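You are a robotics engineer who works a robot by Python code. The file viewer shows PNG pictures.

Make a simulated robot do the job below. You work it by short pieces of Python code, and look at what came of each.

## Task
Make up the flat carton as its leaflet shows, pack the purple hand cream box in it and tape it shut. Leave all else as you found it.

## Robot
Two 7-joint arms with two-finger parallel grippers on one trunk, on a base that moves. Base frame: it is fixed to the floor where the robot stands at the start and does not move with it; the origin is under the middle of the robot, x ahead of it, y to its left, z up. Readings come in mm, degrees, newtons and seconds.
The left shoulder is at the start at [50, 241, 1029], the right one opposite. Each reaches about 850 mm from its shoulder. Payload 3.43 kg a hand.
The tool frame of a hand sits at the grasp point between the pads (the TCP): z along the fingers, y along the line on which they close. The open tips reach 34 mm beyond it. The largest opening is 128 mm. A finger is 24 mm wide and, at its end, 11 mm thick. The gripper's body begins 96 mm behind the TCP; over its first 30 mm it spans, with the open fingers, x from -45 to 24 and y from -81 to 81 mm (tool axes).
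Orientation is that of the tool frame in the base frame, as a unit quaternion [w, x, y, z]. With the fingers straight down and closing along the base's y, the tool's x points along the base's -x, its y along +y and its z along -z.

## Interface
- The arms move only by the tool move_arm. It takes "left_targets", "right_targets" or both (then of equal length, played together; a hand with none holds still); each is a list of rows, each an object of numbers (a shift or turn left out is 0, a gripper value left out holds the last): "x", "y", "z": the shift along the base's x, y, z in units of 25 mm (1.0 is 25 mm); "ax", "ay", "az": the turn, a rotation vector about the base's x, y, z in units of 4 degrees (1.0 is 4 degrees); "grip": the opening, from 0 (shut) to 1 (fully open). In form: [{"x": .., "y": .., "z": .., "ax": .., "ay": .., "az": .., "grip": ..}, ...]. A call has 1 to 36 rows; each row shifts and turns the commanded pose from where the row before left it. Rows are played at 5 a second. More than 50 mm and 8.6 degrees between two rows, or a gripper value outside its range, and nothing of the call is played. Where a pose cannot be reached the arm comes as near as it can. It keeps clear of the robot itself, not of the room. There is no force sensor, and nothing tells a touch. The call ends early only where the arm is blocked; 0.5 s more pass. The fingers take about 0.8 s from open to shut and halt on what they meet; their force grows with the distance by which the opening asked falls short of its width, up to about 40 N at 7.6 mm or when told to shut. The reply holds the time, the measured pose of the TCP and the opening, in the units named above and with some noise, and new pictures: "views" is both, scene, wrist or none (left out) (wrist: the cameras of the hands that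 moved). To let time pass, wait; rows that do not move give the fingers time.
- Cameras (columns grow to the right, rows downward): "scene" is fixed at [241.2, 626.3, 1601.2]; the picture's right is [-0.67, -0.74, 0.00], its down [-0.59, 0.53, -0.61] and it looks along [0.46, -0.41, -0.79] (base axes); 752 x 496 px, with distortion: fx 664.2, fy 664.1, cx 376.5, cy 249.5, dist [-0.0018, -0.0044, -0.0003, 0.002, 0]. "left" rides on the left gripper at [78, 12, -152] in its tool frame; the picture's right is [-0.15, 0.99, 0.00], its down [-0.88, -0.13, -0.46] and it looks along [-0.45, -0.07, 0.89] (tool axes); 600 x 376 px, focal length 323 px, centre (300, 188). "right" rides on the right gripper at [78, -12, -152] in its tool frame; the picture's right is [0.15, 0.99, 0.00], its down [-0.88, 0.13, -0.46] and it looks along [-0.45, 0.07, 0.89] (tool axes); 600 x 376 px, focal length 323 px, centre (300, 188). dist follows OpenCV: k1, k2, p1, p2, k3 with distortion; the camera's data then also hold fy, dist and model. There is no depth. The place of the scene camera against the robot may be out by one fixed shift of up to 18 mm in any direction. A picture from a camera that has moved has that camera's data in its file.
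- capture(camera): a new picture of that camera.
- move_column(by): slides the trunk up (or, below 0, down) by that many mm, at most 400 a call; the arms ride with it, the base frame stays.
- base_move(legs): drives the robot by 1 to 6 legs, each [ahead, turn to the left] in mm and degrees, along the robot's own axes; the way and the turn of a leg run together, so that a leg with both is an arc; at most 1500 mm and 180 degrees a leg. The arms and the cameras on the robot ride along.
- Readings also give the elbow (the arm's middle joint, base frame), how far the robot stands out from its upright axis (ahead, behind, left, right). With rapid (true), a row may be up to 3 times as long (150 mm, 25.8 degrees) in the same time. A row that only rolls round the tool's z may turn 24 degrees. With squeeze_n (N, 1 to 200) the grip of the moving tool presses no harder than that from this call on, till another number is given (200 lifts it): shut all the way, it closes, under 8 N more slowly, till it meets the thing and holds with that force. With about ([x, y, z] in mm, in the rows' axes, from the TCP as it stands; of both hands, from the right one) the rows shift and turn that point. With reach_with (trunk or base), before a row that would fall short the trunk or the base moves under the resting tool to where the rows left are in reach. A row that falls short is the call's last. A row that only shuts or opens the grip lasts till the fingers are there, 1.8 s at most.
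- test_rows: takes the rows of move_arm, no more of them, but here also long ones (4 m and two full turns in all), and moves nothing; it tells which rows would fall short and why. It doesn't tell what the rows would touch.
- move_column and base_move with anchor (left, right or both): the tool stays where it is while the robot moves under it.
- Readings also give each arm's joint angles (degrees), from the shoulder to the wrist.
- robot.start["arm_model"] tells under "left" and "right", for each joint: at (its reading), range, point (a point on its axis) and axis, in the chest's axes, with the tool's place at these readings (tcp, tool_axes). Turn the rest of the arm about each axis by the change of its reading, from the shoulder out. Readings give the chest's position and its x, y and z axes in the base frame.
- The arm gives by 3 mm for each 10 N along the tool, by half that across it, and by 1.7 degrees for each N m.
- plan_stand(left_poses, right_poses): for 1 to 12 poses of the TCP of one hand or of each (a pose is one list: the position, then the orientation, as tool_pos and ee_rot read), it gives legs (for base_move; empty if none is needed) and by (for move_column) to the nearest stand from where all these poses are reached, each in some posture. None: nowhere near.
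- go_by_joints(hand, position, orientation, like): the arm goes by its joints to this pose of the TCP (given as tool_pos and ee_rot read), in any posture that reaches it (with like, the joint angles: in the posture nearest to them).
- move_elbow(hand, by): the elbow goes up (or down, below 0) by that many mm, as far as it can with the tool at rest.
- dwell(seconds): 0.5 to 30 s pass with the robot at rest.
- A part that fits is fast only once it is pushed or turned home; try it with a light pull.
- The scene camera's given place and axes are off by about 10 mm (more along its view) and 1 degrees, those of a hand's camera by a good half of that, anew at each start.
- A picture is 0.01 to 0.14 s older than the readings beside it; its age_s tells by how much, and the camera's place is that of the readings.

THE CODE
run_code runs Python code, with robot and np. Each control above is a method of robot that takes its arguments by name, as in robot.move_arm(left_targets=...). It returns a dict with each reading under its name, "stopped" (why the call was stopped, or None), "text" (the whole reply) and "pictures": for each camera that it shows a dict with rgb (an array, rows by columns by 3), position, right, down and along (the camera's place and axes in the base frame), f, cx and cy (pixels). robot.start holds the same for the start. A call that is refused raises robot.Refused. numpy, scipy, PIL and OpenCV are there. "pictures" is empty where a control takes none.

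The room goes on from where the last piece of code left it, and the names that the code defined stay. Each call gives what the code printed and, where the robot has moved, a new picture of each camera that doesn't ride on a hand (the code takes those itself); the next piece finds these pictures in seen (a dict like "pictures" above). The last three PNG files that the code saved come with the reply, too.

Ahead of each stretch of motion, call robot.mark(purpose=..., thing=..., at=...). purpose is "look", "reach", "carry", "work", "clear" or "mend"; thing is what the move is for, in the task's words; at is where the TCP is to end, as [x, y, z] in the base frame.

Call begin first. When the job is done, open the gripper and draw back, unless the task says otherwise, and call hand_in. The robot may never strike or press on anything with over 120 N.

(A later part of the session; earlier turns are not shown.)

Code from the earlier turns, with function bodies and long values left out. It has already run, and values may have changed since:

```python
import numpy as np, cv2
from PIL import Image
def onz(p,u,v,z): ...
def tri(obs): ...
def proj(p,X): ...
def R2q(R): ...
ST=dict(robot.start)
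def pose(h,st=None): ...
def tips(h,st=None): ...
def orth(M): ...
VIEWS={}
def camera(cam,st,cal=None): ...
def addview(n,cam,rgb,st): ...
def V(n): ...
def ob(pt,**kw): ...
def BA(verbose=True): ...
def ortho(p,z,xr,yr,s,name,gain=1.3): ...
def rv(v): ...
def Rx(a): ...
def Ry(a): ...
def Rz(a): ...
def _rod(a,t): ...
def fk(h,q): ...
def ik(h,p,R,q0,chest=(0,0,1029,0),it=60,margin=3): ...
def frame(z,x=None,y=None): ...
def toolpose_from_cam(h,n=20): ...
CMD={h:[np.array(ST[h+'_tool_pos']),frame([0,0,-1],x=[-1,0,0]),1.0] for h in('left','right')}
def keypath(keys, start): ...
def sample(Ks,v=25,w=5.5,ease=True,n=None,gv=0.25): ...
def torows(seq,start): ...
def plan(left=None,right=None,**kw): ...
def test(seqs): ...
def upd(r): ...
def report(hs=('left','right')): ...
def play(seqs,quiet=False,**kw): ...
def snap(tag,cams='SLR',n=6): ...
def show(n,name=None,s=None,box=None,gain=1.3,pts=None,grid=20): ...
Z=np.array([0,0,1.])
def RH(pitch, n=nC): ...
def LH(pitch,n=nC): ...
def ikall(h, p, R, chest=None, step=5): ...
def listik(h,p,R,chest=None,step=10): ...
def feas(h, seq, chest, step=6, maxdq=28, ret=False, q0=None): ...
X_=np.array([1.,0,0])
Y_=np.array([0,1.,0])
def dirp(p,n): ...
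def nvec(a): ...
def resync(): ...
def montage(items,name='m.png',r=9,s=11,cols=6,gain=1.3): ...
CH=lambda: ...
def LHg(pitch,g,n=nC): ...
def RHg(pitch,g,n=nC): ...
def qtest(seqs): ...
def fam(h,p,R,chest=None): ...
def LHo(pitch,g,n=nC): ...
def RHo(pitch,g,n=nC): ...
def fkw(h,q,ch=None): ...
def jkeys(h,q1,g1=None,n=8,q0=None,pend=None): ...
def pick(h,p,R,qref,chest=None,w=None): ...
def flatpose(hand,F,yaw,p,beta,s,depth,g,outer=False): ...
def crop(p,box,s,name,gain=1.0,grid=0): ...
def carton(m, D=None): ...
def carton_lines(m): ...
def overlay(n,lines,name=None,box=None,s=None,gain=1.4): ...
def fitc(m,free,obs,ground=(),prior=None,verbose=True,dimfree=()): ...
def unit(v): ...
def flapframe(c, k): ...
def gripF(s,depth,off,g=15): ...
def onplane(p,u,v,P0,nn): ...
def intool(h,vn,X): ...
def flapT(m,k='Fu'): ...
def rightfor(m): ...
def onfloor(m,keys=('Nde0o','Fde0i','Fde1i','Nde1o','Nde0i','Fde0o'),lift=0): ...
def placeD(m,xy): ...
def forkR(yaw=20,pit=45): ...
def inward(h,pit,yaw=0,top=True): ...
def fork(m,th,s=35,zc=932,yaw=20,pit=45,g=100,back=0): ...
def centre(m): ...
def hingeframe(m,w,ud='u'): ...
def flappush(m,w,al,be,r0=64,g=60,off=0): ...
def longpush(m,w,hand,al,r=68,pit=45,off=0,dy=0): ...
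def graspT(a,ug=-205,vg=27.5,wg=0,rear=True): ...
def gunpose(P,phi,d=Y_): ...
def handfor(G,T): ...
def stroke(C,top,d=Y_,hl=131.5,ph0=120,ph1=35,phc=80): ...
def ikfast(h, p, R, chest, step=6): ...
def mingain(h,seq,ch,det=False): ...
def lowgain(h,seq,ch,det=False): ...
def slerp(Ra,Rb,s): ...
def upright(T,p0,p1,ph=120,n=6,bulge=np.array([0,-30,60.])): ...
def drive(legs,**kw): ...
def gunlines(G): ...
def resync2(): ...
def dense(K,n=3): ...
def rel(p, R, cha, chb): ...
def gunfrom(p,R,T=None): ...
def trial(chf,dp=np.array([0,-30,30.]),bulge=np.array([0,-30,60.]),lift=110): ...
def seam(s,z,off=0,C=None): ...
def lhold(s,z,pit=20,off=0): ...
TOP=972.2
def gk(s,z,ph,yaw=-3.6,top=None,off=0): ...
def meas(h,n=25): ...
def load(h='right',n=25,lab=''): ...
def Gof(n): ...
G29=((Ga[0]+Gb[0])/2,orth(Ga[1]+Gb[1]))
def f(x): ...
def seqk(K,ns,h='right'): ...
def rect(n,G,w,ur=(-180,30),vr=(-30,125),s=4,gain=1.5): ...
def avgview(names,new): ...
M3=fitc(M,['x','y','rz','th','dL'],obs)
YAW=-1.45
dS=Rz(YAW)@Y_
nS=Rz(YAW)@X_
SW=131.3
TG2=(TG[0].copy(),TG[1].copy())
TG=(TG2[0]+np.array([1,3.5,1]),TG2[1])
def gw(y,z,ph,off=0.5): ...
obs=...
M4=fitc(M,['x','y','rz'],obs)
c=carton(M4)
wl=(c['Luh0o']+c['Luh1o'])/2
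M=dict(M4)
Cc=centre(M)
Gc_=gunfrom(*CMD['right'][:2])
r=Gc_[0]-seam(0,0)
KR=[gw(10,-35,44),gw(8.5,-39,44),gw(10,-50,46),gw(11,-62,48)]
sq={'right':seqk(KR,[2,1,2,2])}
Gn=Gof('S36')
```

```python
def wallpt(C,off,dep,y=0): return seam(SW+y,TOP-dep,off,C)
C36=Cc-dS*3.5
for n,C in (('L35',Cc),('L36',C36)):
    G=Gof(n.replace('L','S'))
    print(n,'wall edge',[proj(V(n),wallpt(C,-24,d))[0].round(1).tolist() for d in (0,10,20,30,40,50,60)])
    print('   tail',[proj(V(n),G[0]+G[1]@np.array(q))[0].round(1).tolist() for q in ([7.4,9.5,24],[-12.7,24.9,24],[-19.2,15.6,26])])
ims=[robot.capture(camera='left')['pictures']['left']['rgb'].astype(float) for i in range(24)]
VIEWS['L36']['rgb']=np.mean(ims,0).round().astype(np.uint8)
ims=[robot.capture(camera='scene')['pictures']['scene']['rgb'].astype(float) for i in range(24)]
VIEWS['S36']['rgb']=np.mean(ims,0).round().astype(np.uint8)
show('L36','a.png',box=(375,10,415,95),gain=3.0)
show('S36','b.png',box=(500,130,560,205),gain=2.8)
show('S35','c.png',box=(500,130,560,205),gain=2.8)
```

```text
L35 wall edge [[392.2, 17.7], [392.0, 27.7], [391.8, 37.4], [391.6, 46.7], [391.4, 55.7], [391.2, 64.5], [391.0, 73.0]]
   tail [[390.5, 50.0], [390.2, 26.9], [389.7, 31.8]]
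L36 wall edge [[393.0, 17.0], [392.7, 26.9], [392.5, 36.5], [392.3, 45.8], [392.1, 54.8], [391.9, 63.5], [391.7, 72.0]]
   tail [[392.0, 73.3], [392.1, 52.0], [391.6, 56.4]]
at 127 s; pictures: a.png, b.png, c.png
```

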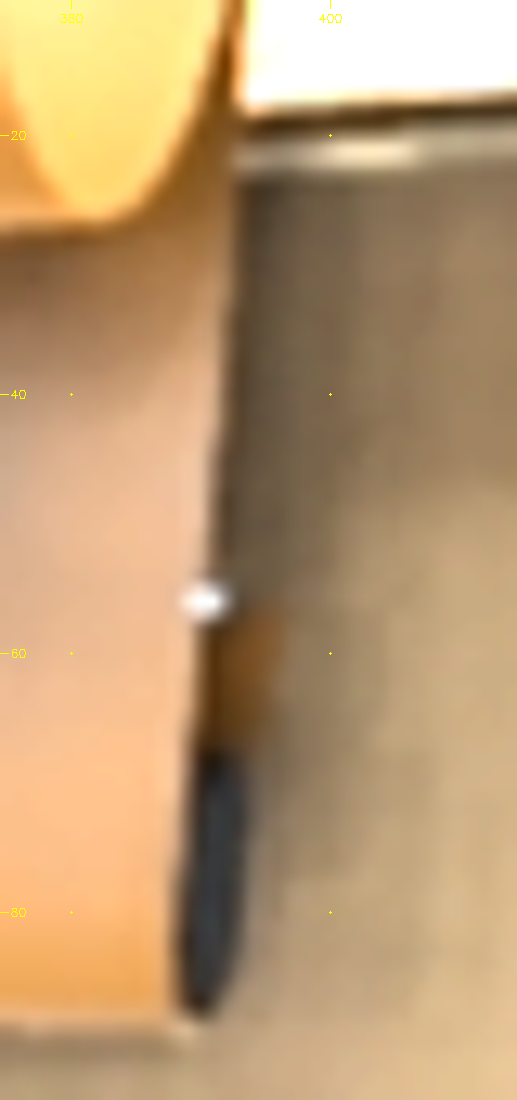

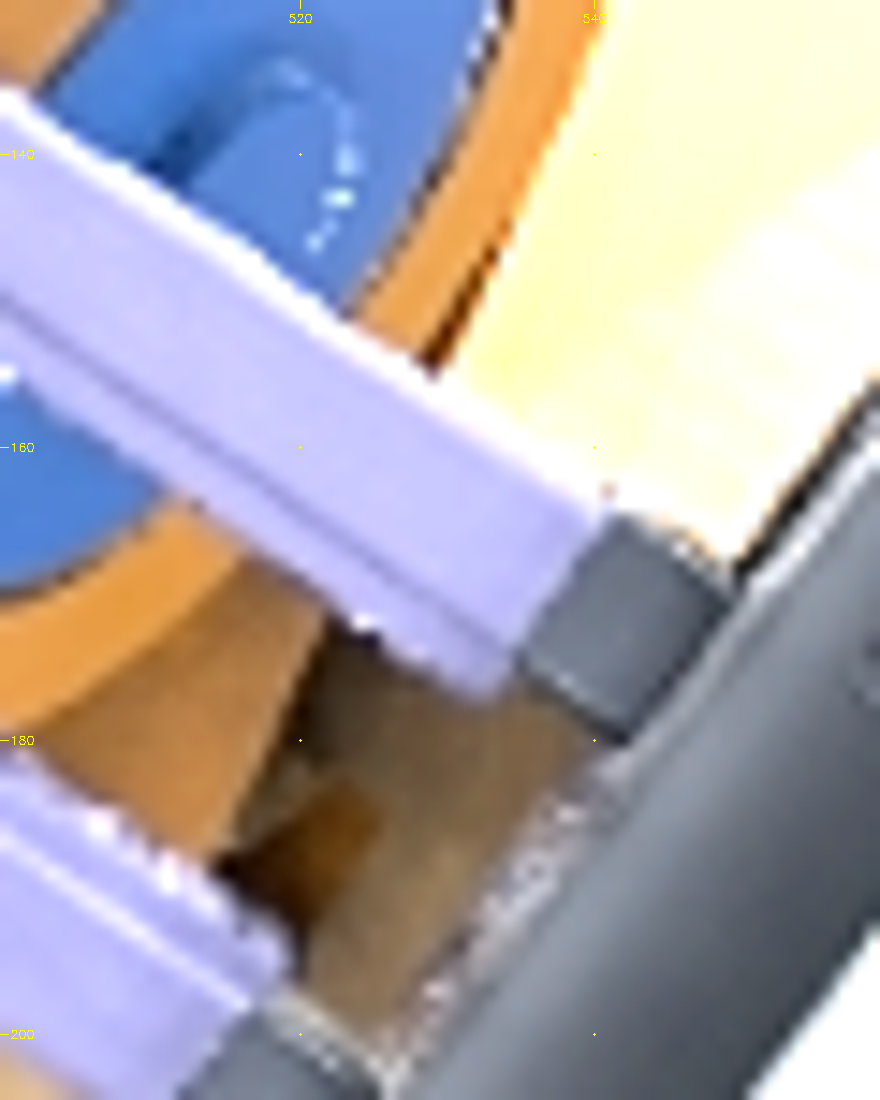

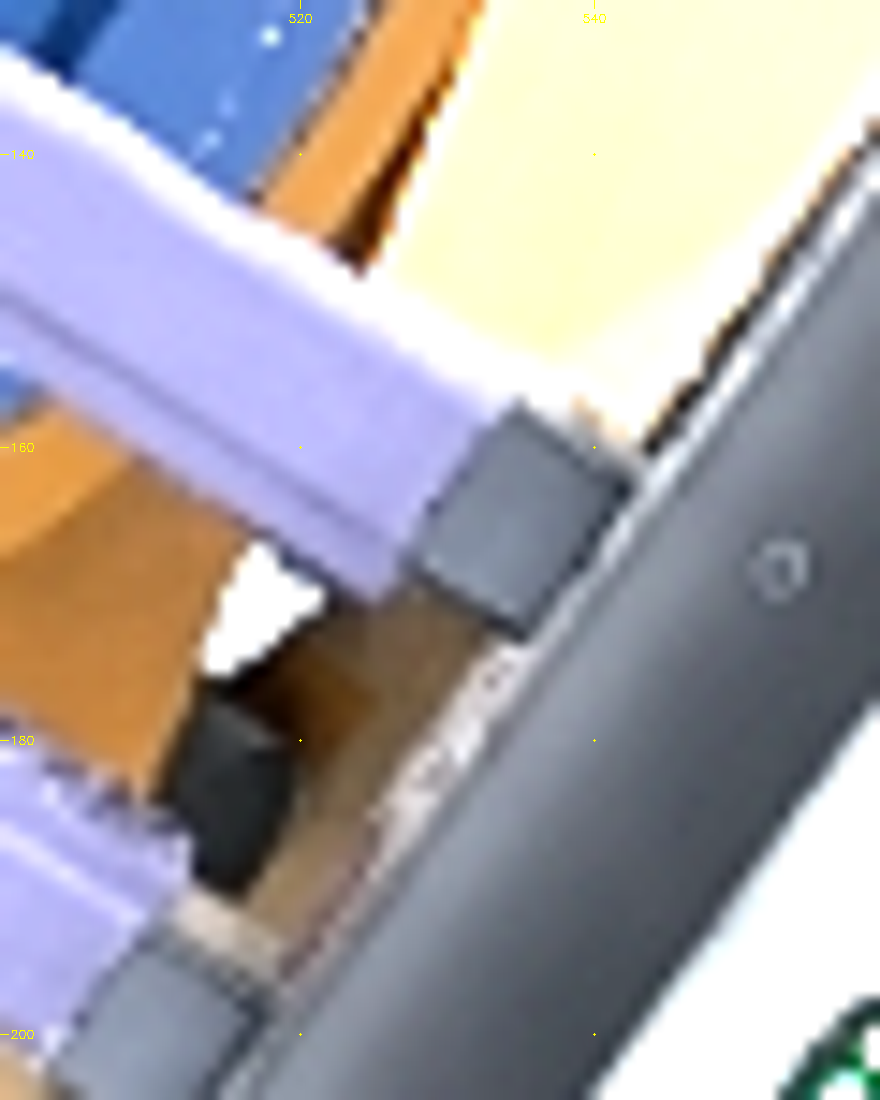

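```python
for n,s_,l_ in (('35',(525,177.5),(395.5,41)),('36',(525.5,184.5),(396.3,57))):
    P,e=tri([(V('S'+n),*s_),(V('L'+n),*l_)]); G=Gof('S'+n); print(n,P,e,'gun',G[1].T@(P-G[0]),'wall',(P-Cc)@dS-SW,(P-Cc)@nS,P[2]-TOP)
    P=onplane(V('S'+n),*s_,G[0]+G[1][:,2]*24,G[1][:,2]); print('   on w=24',G[1].T@(P-G[0]),'wall',(P-Cc)@dS-SW,P[2]-TOP)
P=onplane(V('S29'),676.3,57,G29[0]+G29[1]@[5,-3,0]+G29[1][:,2]*24,G29[1][:,2]); G=Gof('S29'); print('old tail',G[1].T@(P-G[0]))
A=[rect(n,Gof('S'+n[1:]),24,ur=(-70,30),vr=(-30,60),s=6,gain=g) for n,g in (('S29',2),('S31',2),('S34',1.6),('S35',2.8),('S36',2.8),('S32',1.8))]
Image.fromarray(np.vstack([np.hstack(A[:3]),np.hstack(A[3:])])).save('a.png')
```

```text
35 [569.84  78.28 948.34] [0.1, 0.1] gun [ 5.66 19.05 28.1 ] wall 0.3833603603292488 -28.173549656373833 -23.861796965065423
   on w=24 [15.74 18.03 24.  ] wall -6.133470528849031 -31.594199442628906
36 [570.26  71.08 928.88] [0.7, 0.7] gun [-2.08 25.22 26.71] wall -6.799015188229774 -27.575603072477048 -43.319564593818995
   on w=24 [ 3.   25.17 24.  ] wall -10.146981699824423 -47.1365363994521
old tail [-14.59  28.95  22.99]
at 127 s; pictures: a.png
```

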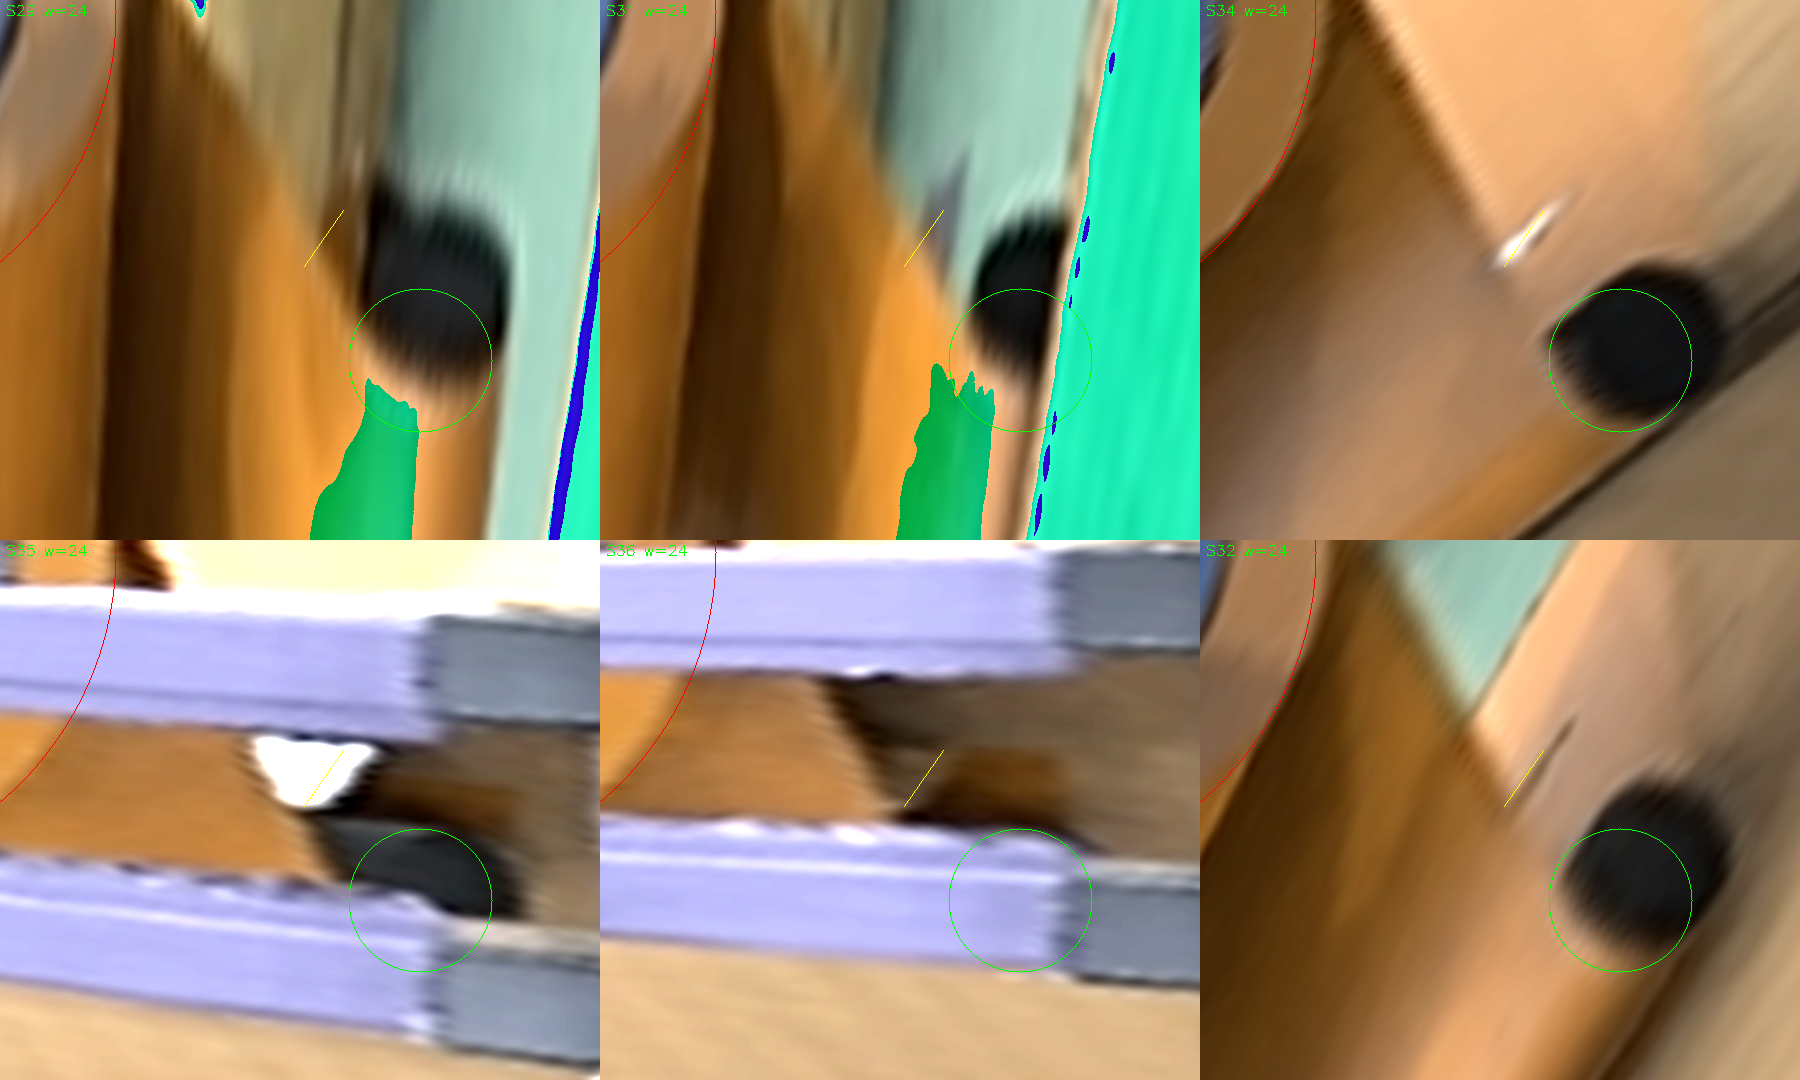

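```python
Cc=Cc-dS*3.5; M['y']-=3.5
KR=[gw(19,-54,45)]
sq={'right':seqk(KR,[2])}
robot.mark(purpose='mend',thing='tape on the end wall',at=[float(v) for v in KR[-1][0]])
play(sq)
load('right')
snap('37',n=16)
show('L37','a.png',box=(360,5,420,95),gain=2.8)
show('S37','b.png',box=(495,130,565,205),gain=2.8)
Gn=Gof('S37')
overlay('L37',gunlines(Gn)+carton_lines(M),'c.png',box=(285,0,480,180),gain=1.6)
```

```text
right pos [ 588.1  210.3 1080.8] err [ 0.31  0.68 -1.44] rot err [-0.04 -0.03  0.19] gap 21.7 q [64.0, -8.7, -97.3, 75.1, -44.5, -78.5, -125.0] elb [368.9, -156.8, 1063.7]
t 127.4 chest [33.5, -10.2, 1201.5] base [33.2, -12.1, 5.3]
 right dp [-0.6 -1.8 -0.1] drot [ 0.05 -0.03  0.17] roller s 148.7 off 0.3 z 918.0 (moved [-0.2 -1.6 -0.2]) phi 45.0
at 127 s; pictures: scene, a.png, b.png, c.png
```

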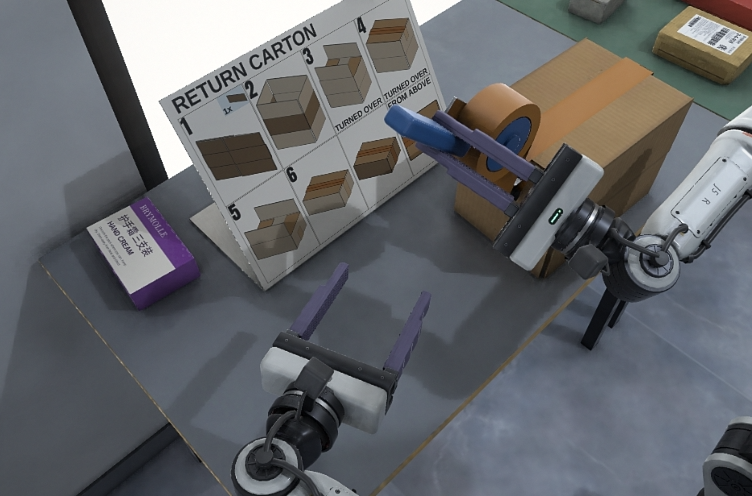

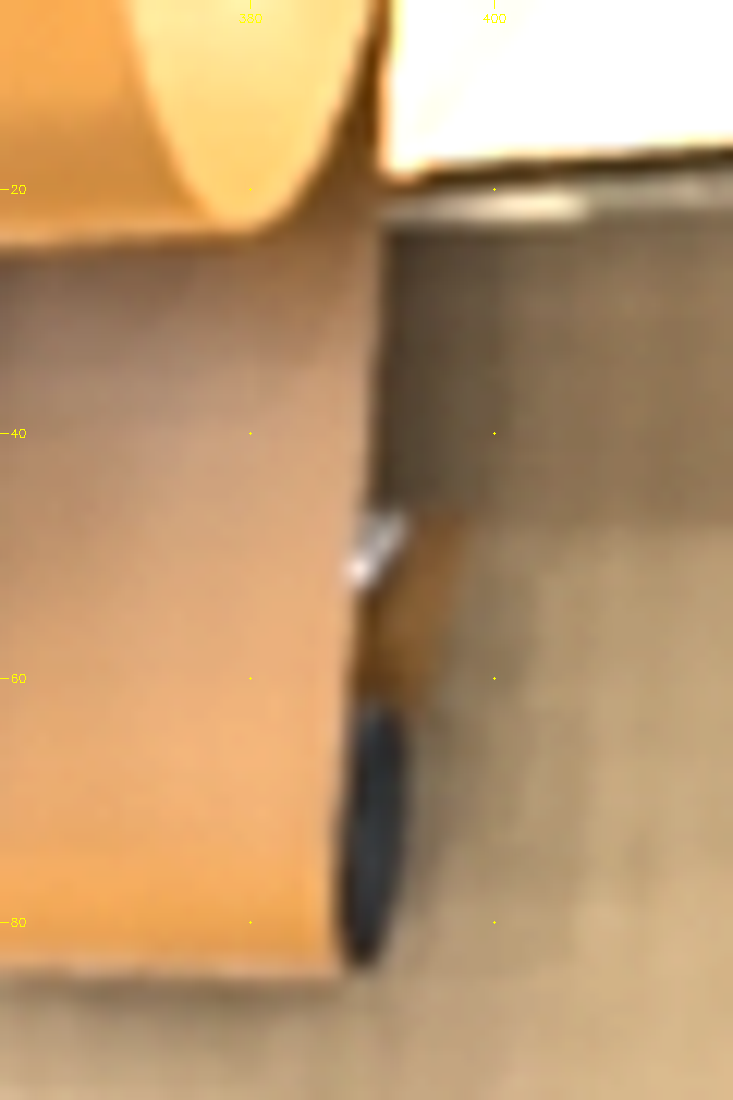

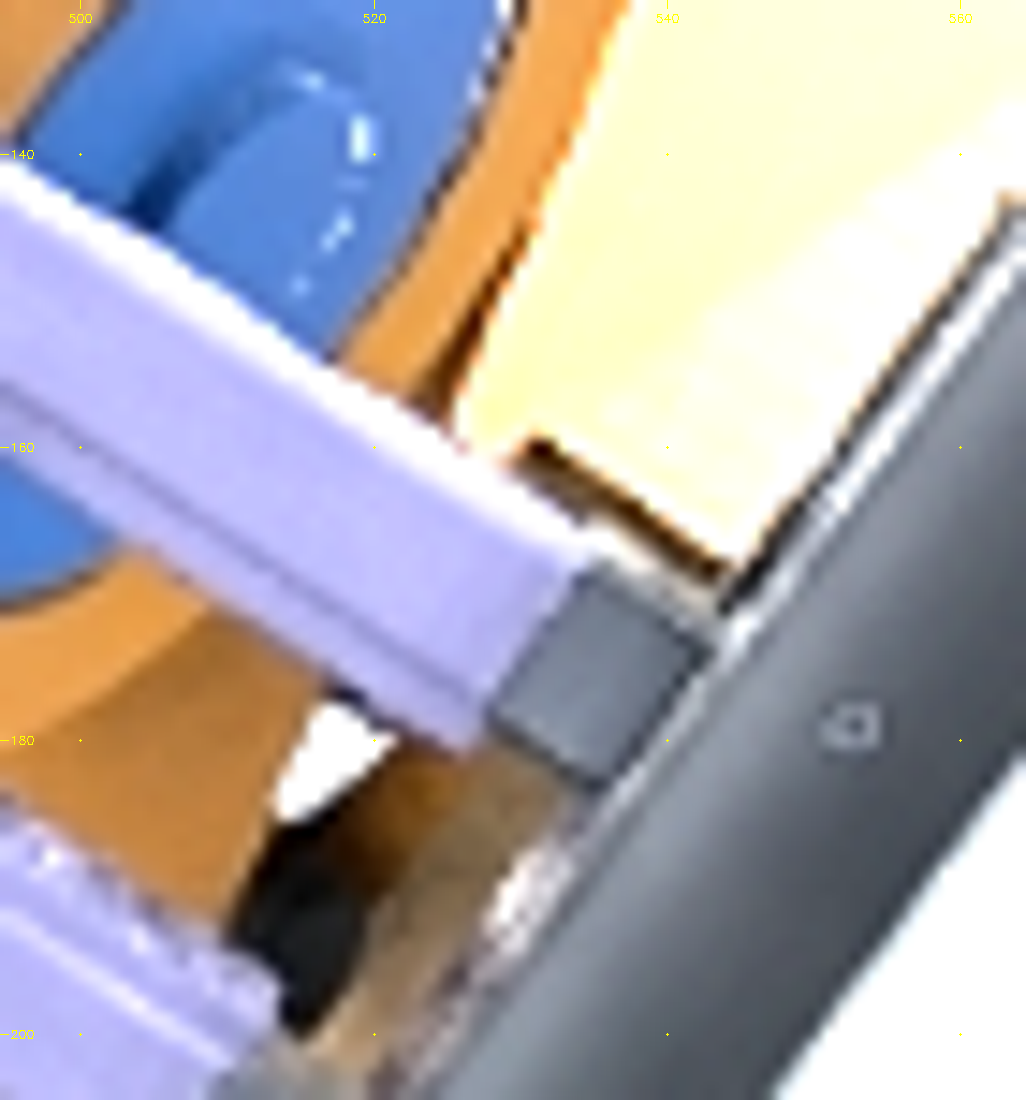

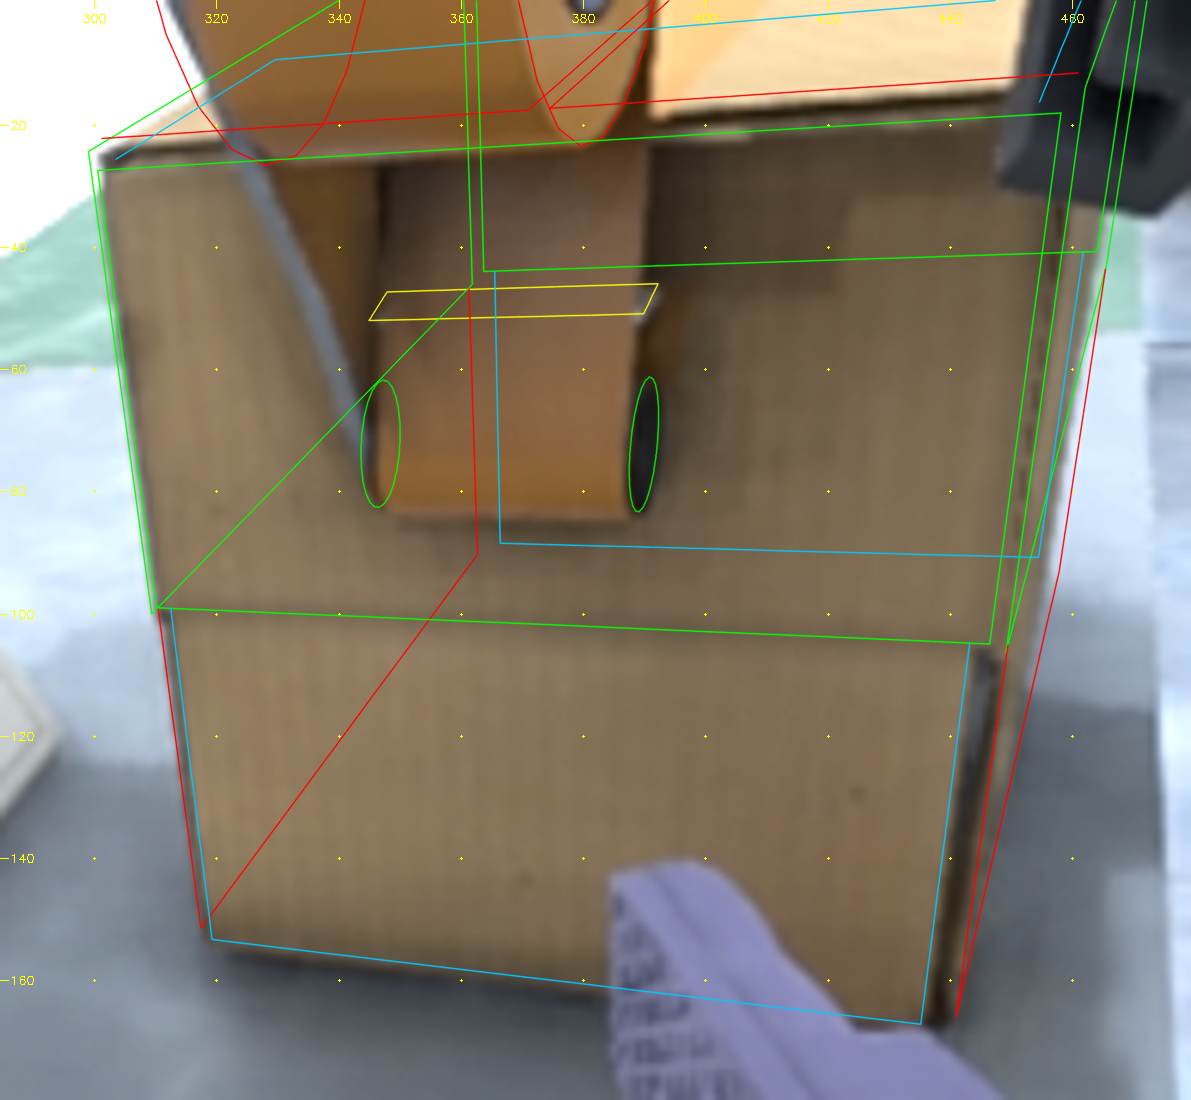

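```python
def wc(P,C=None): 
    C=Cc if C is None else C; return np.array([(P-C)@dS-SW,(P-C)@nS,P[2]-TOP]).round(1)
print('top strip near edge at end',wc(onz(V('S37'),530.5,159,972.5)),'L',wc(onz(V('L37'),394.5,17,972.5)))
print('top strip at right end',wc(onz(V('S35'),624,57.5,972.5),Cc+dS*3.5),wc(onz(V('S35'),651,73.5,972.5),Cc+dS*3.5))
for n,l_,C in (('35',(395.5,41),Cc+dS*3.5),('36',(396.3,57),Cc),('37',(398,46.5),Cc),('37',(394,62),Cc)):
    G=Gof('S'+n)
    P=onplane(V('L'+n),*l_,seam(SW,0,0,C),dS); print(n,'on wall',wc(P,C),'gun',(G[1].T@(P-G[0])).round(1))
    for w in (24,26):
        P=onplane(V('L'+n),*l_,G[0]+G[1][:,2]*w,G[1][:,2]); print('    on w',w,wc(P,C),'gun',(G[1].T@(P-G[0])).round(1))
G=Gof('S37')
for s_ in ((526,181),(523,187),(520.5,191)):
    P=onplane(V('S37'),*s_,G[0]+G[1][:,2]*24.5,G[1][:,2]); print('S37',s_,wc(P),(G[1].T@(P-G[0])).round(1))
print('blade',tri([(V('S37'),521.5,179.7),(V('L37'),393,46.7)]),(G[1].T@(tri([(V('S37'),521.5,179.7),(V('L37'),393,46.7)])[0]-G[0])).round(1))
P=tri([(V('S37'),515,194),(V('L37'),390,73)])[0]; print('roller end',(G[1].T@(P-G[0])).round(1),wc(P))
```

```text
top strip near edge at end [ -5.2 -23.7   0.3] L [  2.2 -26.1   0.3]
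top strip at right end [-267.    25.7    0.3] [-265.8  -21.7    0.3]
35 on wall [  0.  -28.2 -24. ] gun [ 6.  19.2 28.1]
    on w 24 [-20.  -24.  -29.4] gun [24.1 29.3 24. ]
    on w 26 [-10.2 -26.  -26.7] gun [15.3 24.4 26. ]
36 on wall [  0.  -28.9 -42.6] gun [-4.8 23.3 28. ]
    on w 24 [-19.6 -24.8 -48.7] gun [12.8 33.8 24. ]
    on w 26 [ -9.8 -26.9 -45.6] gun [ 4.  28.5 26. ]
37 on wall [  0.  -30.4 -31. ] gun [-4.2 28.7 30.8]
    on w 24 [-34.1 -23.5 -40.6] gun [26.7 46.  24. ]
    on w 26 [-24.1 -25.5 -37.8] gun [17.6 40.9 26. ]
37 on wall [  0.  -26.4 -48.3] gun [ 8.  16.4 26.8]
    on w 24 [-13.3 -23.6 -52.6] gun [20.5 22.8 24. ]
    on w 26 [ -3.7 -25.6 -49.5] gun [11.5 18.2 26. ]
S37 (526, 181) [ -7.  -24.1 -41.3] [ 8.  26.3 24.5]
S37 (523, 187) [ -3.4 -24.1 -50.3] [11.9 17.4 24.5]
S37 (520.5, 191) [  0.2 -24.1 -55.6] [13.  11.1 24.5]
blade (array([572.48,  80.24, 943.06]), [0.5, 0.5]) [-9.7 25.8 25.9]
roller end [ 9.1  3.9 23.3] [  8.1 -22.9 -58. ]
at 127 s; pictures: none, as the robot has not moved
```

```python
ch=CH()
def ltip(P,pit,yaw):
    R=inward('left',pit,yaw); return np.array(P,float)-34*R[:,2]+12*R[:,0],R
for P,pit,yaw in (((610,-70,972),66,60),((620,-50,972),58,60),((640,-30,972),60,70)):
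    p,R=ltip(P,pit,yaw); print(P,pit,yaw,p,'wrist',p-236*R[:,2])
    for sw,q,E,mg in ikall('left',p,R,ch,12):
        if q[5]>0 and 50<sw<150: print('  ',sw,np.round(q),np.round(E),round(mg))
pR,RR=pose('right'); print('right wrist',pR-236*RR[:,2],'cam',pR+RR@[90,-12,-152],ST['right_elbow'])
print(ST['left_joint angles'],ST['left_elbow'])
```

```text
(610, -70, 972) 66 60 [ 607.52  -68.57 1007.94] wrist [ 524.39  -20.57 1223.54]
   60 [  76.   -5.  -64.   68. -126.   87.   28.] [ 364.  219. 1136.] 18
   72 [  82.   -2.  -74.   68. -116.   82.   32.] [ 370.  231. 1166.] 21
   84 [  89.   -1.  -84.   68. -107.   75.   34.] [ 372.  237. 1197.] 22
   96 [ 95.  -1. -94.  68. -97.  69.  36.] [ 370.  238. 1229.] 22
   108 [ 102.   -2. -104.   68.  -88.   62.   36.] [ 366.  232. 1260.] 21
   120 [ 108.   -4. -113.   68.  -77.   55.   35.] [ 359.  222. 1289.] 19
   132 [ 114.   -7. -123.   68.  -66.   49.   32.] [ 349.  206. 1315.] 16
   144 [ 119.  -11. -132.   68.  -52.   43.   27.] [ 337.  185. 1336.] 12
(620, -50, 972) 58 60 [ 613.21  -46.08 1007.19] wrist [ 504.9    16.45 1207.33]
   60 [  72.    3.  -64.   80. -130.   82.   31.] [ 358.  262. 1115.] 26
   72 [  79.    6.  -74.   80. -122.   76.   36.] [ 364.  276. 1149.] 29
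   84 [  87.    7.  -84.   80. -114.   69.   39.] [ 367.  283. 1186.] 30
   96 [  94.    7.  -95.   80. -106.   62.   42.] [ 367.  283. 1223.] 30
   108 [ 102.    6. -105.   80.  -98.   54.   44.] [ 363.  276. 1260.] 29
   120 [ 109.    4. -115.   80.  -89.   46.   45.] [ 356.  263. 1294.] 27
   132 [ 115.   -0. -124.   80.  -79.   38.   44.] [ 346.  243. 1325.] 23
   144 [ 121.   -5. -134.   80.  -67.   31.   40.] [ 334.  218. 1350.] 13
(640, -30, 972) 60 70 [ 633.79  -27.74 1007.44] wrist [ 522.91   12.62 1211.83]
   60 [  74.    1.  -64.   74. -133.   85.   37.] [ 361.  250. 1124.] 24
   72 [  80.    4.  -74.   74. -124.   79.   42.] [ 367.  263. 1155.] 27
   84 [  87.    5.  -84.   74. -115.   73.   45.] [ 369.  270. 1189.] 28
   96 [  94.    5.  -95.   74. -106.   66.   48.] [ 369.  270. 1224.] 28
   108 [ 101.    4. -105.   74.  -98.   59.   50.] [ 365.  264. 1258.] 27
   120 [ 108.    1. -115.   74.  -88.   52.   50.] [ 358.  252. 1290.] 24
   132 [ 114.   -2. -125.   74.  -78.   44.   49.] [ 349.  234. 1318.] 21
   144 [ 120.   -7. -134.   74.  -66.   37.   46.] [ 337.  210. 1342.] 13
right wrist [ 374.31  140.75 1009.03] cam [ 412.45  232.5  1082.69] [368.9, -156.8, 1063.7]
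[34.7, 45.3, -23.2, 54.2, -49.2, 80.5, -94.3] [179.1, 460.8, 1028.5]
at 127 s; pictures: none, as the robot has not moved
```

```python
p5,R5=ltip((620,-55,972),58,60)
KC=[(np.array([525,400,1080.]),inward('left',20,32),0.5),(np.array([535,345,1215.]),inward('left',32,42),0.2),(np.array([560,170,1225.]),inward('left',44,52),0.0),(np.array([600,0,1120.]),inward('left',54,58),0.0),(p5+Z*25,R5,0.0)]
sqc=plan(left=KC,v=40,w=7); r=test(sqc)
def segd(a0,a1,b0,b1):
    t=np.linspace(0,1,25)[:,None]; A=a0+(a1-a0)*t; B=b0+(b1-b0)*t
    return np.linalg.norm(A[:,None]-B[None],axis=2).min()
def handcaps(h,p,R):
    sg=1 if h=='left' else -1
    f=lambda *v:p+R@np.array(v,float)
    return {'fing':(f(0,0,25),f(0,0,-96),22),'body':(f(-10,-50,-125),f(-10,50,-125),42),'wr':(f(0,0,-150),f(0,0,-236),52),'cam':(f(40,12*sg,-175),f(88,12*sg,-160),26)}
def guncaps(G):
    f=lambda *v:G[0]+G[1]@np.array(v,float)
    return {'handle':(f(-160,26,0),f(-285,26,0),20),'roll':(f(-105,58,0),f(-105,58,0.1),60),'plate':(f(0,0,-10),f(-180,20,-10),35)}
def clear(A,B): return min((segd(a[0],a[1],b[0],b[1])-a[2]-b[2],ka,kb) for ka,a in A.items() for kb,b in B.items())
RC={**handcaps('right',pR,RR),**guncaps(gunfrom(pR,RR))}
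for p,R,g in sqc['left'][::2]:
    o=ikall('left',p,R,ch,12); o=[x for x in o if x[1][5]>0 and x[1][1]>-23 and 20<x[0]<140]
    s=' '.join(f"{x[0]}:{x[2][2]:.0f}/{clear({'fa':(x[2],p-236*R[:,2],55)},RC)[0]:.0f}" for x in o[::2])
    d=clear(handcaps('left',p,R),RC); print(p.round(),round(d[0]),d[1:],s)
```

```text
TEST 22 rows: every row is in reach
[555. 359. 957.] 103 ('fing', 'body') 24:989/201 48:1018/224 72:1062/237 96:1112/240 120:1160/236
[ 534.  390. 1018.] 115 ('fing', 'body') 24:998/222 48:1036/250 72:1092/264 96:1156/269 120:1217/269
[ 525.  400. 1089.] 93 ('fing', 'handle') 24:1022/231 48:1066/264 72:1131/280 96:1205/285 108:1242/286 132:1307/285
[ 529.  376. 1177.] 64 ('fing', 'handle') 24:1066/225 48:1114/267 72:1184/288 96:1264/290 108:1304/290 132:1374/290
[ 537.  334. 1217.] 53 ('fing', 'handle') 24:1094/202 48:1143/253 72:1215/279 84:1255/279 96:1297/279 120:1375/279
[ 547.  259. 1223.] 46 ('fing', 'handle') 24:1101/147 48:1151/207 72:1225/240 84:1267/246 96:1310/246 108:1352/246 132:1425/246
[ 559.  175. 1225.] 91 ('fing', 'handle') 24:1114/73 48:1163/150 72:1236/203 96:1319/229 108:1360/233 120:1399/233 132:1433/233
[ 574.  104. 1206.] 77 ('fing', 'roll') 24:1112/11 48:1160/91 72:1232/159 96:1315/203 108:1355/215 120:1393/219 132:1427/219
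[ 590.   38. 1158.] 62 ('fing', 'roll') 24:1093/-26 48:1141/31 72:1213/103 96:1295/159 120:1373/173
[ 603.  -13. 1104.] 74 ('fing', 'roll') 24:1076/-17 48:1123/-9 72:1192/57 96:1270/120 120:1346/138
[ 612.  -46. 1045.] 46 ('body', 'roll') 24:1059/-31 48:1103/-28 72:1168/21 96:1242/77 120:1313/100
at 127 s; pictures: scene
```

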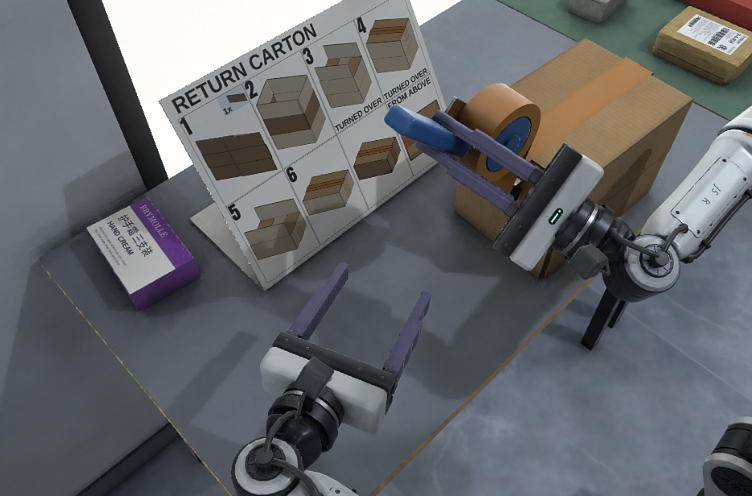

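```python
p5,R5=ltip((618,-85,972),58,58)
pR2,RR2,_=gw(8,-5,44); RC2={**handcaps('right',pR2,RR2),**guncaps(gunfrom(pR2,RR2))}
print(clear(handcaps('left',p5,R5),RC2))
for x in ikall('left',p5,R5,ch,12):
    if x[1][5]>0 and 60<x[0]<140: print(x[0],x[1].round(),x[2].round(),round(x[3]),clear({'fa':(x[2],p5-236*R5[:,2],55),'ua':(x[2],np.array([61,235,1200.]),60)},RC2))
KC=KC[:3]+[(np.array([600,-10,1135.]),inward('left',54,57),0.0)]
sqc=plan(left=KC,v=42,w=7.5)
robot.mark(purpose='reach',thing='carton top',at=[float(v) for v in p5])
play(sqc)
```

```text
(np.float64(19.22547760005145), 'body', 'roll')
72 [  80.    1.  -75.   75. -122.   75.   35.] [ 367.  247. 1152.] 24 (np.float64(-42.33864904715927), 'fa', 'cam')
84 [  87.    2.  -85.   75. -114.   68.   38.] [ 371.  254. 1187.] 25 (np.float64(-16.28996510904996), 'fa', 'cam')
96 [  94.    2.  -95.   75. -105.   61.   41.] [ 370.  254. 1222.] 25 (np.float64(2.3673534753455954), 'fa', 'body')
108 [ 101.    1. -104.   75.  -97.   54.   43.] [ 366.  248. 1257.] 24 (np.float64(16.813120777907017), 'fa', 'body')
120 [ 108.   -2. -114.   75.  -87.   47.   43.] [ 359.  235. 1289.] 21 (np.float64(29.89717694189646), 'fa', 'body')
132 [ 114.   -5. -123.   75.  -77.   39.   41.] [ 349.  217. 1318.] 18 (np.float64(41.10968751470165), 'fa', 'body')
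left pos [ 600.5  -11.4 1133.1] err [ 0.5 -1.4 -1.9] rot err [ 0.15 -0.27 -0.04] gap 0.0 q [88.2, 12.0, -64.8, 86.2, -113.7, 84.2, 31.3] elb [361.4, 310.3, 1201.2]
t 132.1 chest [33.4, -10.2, 1201.5] base [33.2, -12.1, 5.3]
at 132 s; pictures: scene
```

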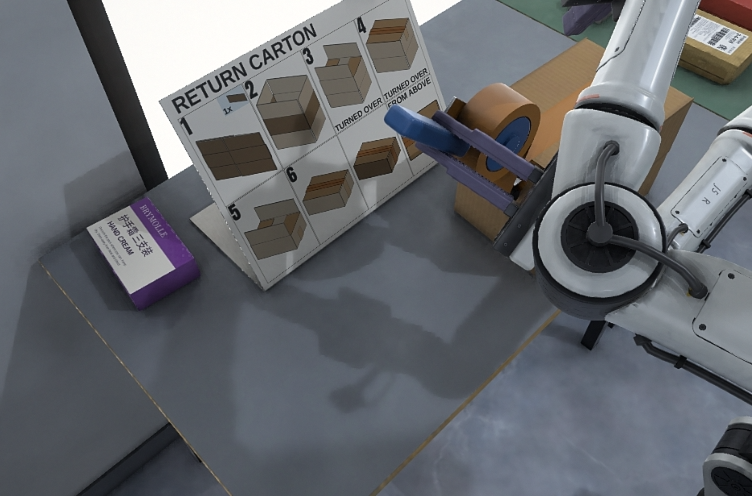

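```python
pR2,RR2,_=gw(8,-10,44); RC2={**handcaps('right',pR2,RR2),**guncaps(gunfrom(pR2,RR2))}
for P,pit,yaw in (((618,-85,972),58,58),((620,-85,972),70,58),((615,-85,972),78,60),((600,-100,972),72,60)):
    p,R=ltip(P,pit,yaw); d=clear(handcaps('left',p,R),RC2); print(P,pit,yaw,round(d[0]),d[1:])
    for x in ikall('left',p,R,ch,12):
        if x[1][5]>0 and 90<x[0]<140: print('   ',x[0],x[1].round(),x[2].round(),round(x[3]),round(clear({'fa':(x[2],p-236*R[:,2],55),'ua':(x[2],np.array([61,235,1200.]),60)},RC2)[0]))
for x in ikall('left',*pose('left'),ch,12):
    if x[1][5]>0 and 50<x[0]<140: print('now',x[0],x[1].round(),x[2].round(),round(x[3]))
```

```text
(618, -85, 972) 58 58 20 ('body', 'roll')
    96 [  94.    2.  -95.   75. -105.   61.   41.] [ 370.  254. 1222.] 25 7
    108 [ 101.    1. -104.   75.  -97.   54.   43.] [ 366.  248. 1257.] 24 21
    120 [ 108.   -2. -114.   75.  -87.   47.   43.] [ 359.  235. 1289.] 21 34
    132 [ 114.   -5. -123.   75.  -77.   39.   41.] [ 349.  217. 1318.] 18 45
(620, -85, 972) 70 58 37 ('body', 'roll')
    96 [ 95.  -9. -93.  53. -92.  72.  26.] [ 368.  196. 1228.] 14 23
    108 [ 101.   -9. -103.   53.  -81.   66.   25.] [ 365.  193. 1252.] 14 37
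    120 [ 106.  -11. -113.   53.  -70.   61.   24.] [ 359.  184. 1275.] 12 50
    132 [ 110.  -14. -123.   53.  -57.   56.   21.] [ 351.  172. 1295.] 9 62
(615, -85, 972) 78 60 50 ('body', 'roll')
    96 [ 95. -19. -93.  33. -87.  80.  17.] [ 356.  142. 1227.] 4 36
    108 [  99.  -19. -103.   33.  -75.   77.   16.] [ 354.  139. 1241.] 4 45
    120 [ 102.  -21. -114.   33.  -63.   74.   15.] [ 351.  135. 1254.] 2 54
    132 [ 105.  -22. -124.   33.  -51.   71.   13.] [ 346.  128. 1265.] 1 63
(600, -100, 972) 72 60 56 ('body', 'roll')
    96 [ 96. -11. -93.  53. -92.  74.  30.] [ 366.  183. 1230.] 12 31
    108 [ 101.  -12. -103.   53.  -81.   69.   30.] [ 362.  179. 1254.] 11 45
    120 [ 106.  -13. -112.   53.  -70.   64.   28.] [ 356.  171. 1277.] 10 60
    132 [ 111.  -16. -122.   53.  -58.   59.   26.] [ 347.  160. 1297.] 7 73
now 60 [  82.    9.  -56.   87. -121.   90.   28.] [ 364.  293. 1170.] 25
now 72 [  89.   13.  -67.   87. -112.   83.   32.] [ 362.  312. 1206.] 32
now 84 [  97.   15.  -77.   87. -104.   75.   35.] [ 355.  324. 1245.] 38
now 96 [106.  16. -88.  87. -96.  67.  36.] [ 346.  328. 1284.] 39
now 108 [ 114.   16. -100.   87.  -88.   58.   36.] [ 333.  324. 1322.] 39
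now 120 [ 122.   13. -111.   87.  -78.   50.   35.] [ 318.  312. 1358.] 36
now 132 [ 130.   10. -121.   87.  -67.   42.   32.] [ 301.  293. 1390.] 26
at 132 s; pictures: none, as the robot has not moved
```

```python
p5,R5=ltip((604,-92,968.3),68,58)
robot.mark(purpose='reach',thing='carton top',at=[float(v) for v in p5])
r=robot.move_elbow(hand='left',by=140); upd(r); print(r['stopped']); report(['left'])
sl=plan(left=[(p5+np.array([0,8,45.]),R5,0.0),(p5+Z*10,R5,0.0)],v=30,w=6)['left']+[[p5+Z*3,R5,0.],[p5,R5,0.]]
KR=[gw(16,-10,44)]
sr=plan(right=KR,n=len(sl))['right']
sq={'left':sl,'right':sr}; test(sq)
```

```text
None
left pos [ 600.2  -11.5 1133.6] err [ 0.2 -1.5 -1.4] rot err [ 0.15 -0.27 -0.04] gap 0.0 q [117.9, 14.7, -104.3, 86.1, -83.2, 55.0, 35.8] elb [322.7, 318.1, 1336.2]
t 133.7 chest [32.1, -10.0, 1200.1] base [33.2, -12.1, 5.3]
TEST 9 rows: every row is in reach
at 134 s; pictures: scene
```

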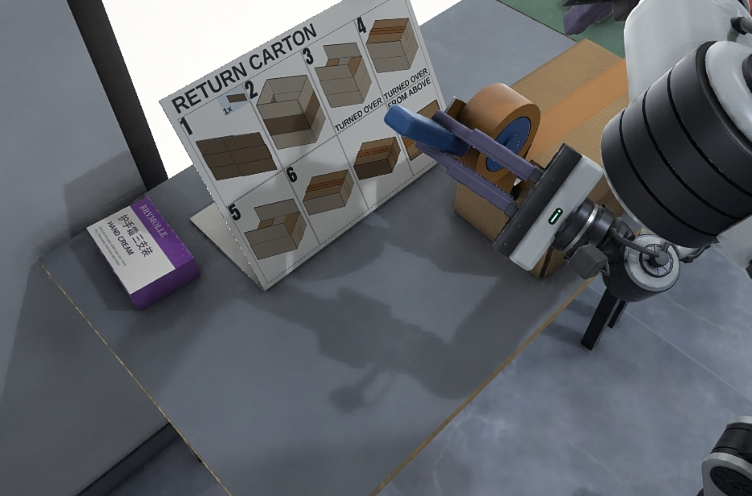

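```python
snap('38')
play(sq)
load('left'); load('right')
snap('39')
show('L38','a.png'); 
Gn=Gof('S39')
overlay('L39',gunlines(Gn)+carton_lines(M),'b.png',gain=1.3)
overlay('S39',gunlines(Gn)+carton_lines(M),'c.png',box=(420,20,720,290),gain=1.5)
```

```text
left pos [ 603.2  -92.1 1009.6] err [ 0.57 -0.95  5.28] rot err [-0.18 -0.5  -0.05] gap 0.0 q [104.5, -7.6, -107.6, 61.3, -79.5, 60.9, 31.4] elb [360.9, 203.4, 1270.2]
right pos [ 587.4  212.  1124.7] err [-0.38  2.53  0.52] rot err [ 0.11 -0.19  0.05] gap 21.7 q [68.0, -7.9, -94.0, 79.9, -40.2, -78.5, -131.0] elb [376.4, -160.6, 1080.9]
t 135.8 chest [32.3, -10.2, 1199.2] base [33.2, -12.1, 5.3]
 left dp [ 0.3 -0.9  6. ] drot [-0.24 -0.42  0.07]
 right dp [ 0.2  0.7 -0.2] drot [ 0.12 -0.01  0.11] roller s 148.4 off 0.9 z 961.7 (moved [ 0.4  1.1 -0.5]) phi 44.1
at 136 s; pictures: scene, a.png, b.png, c.png
```

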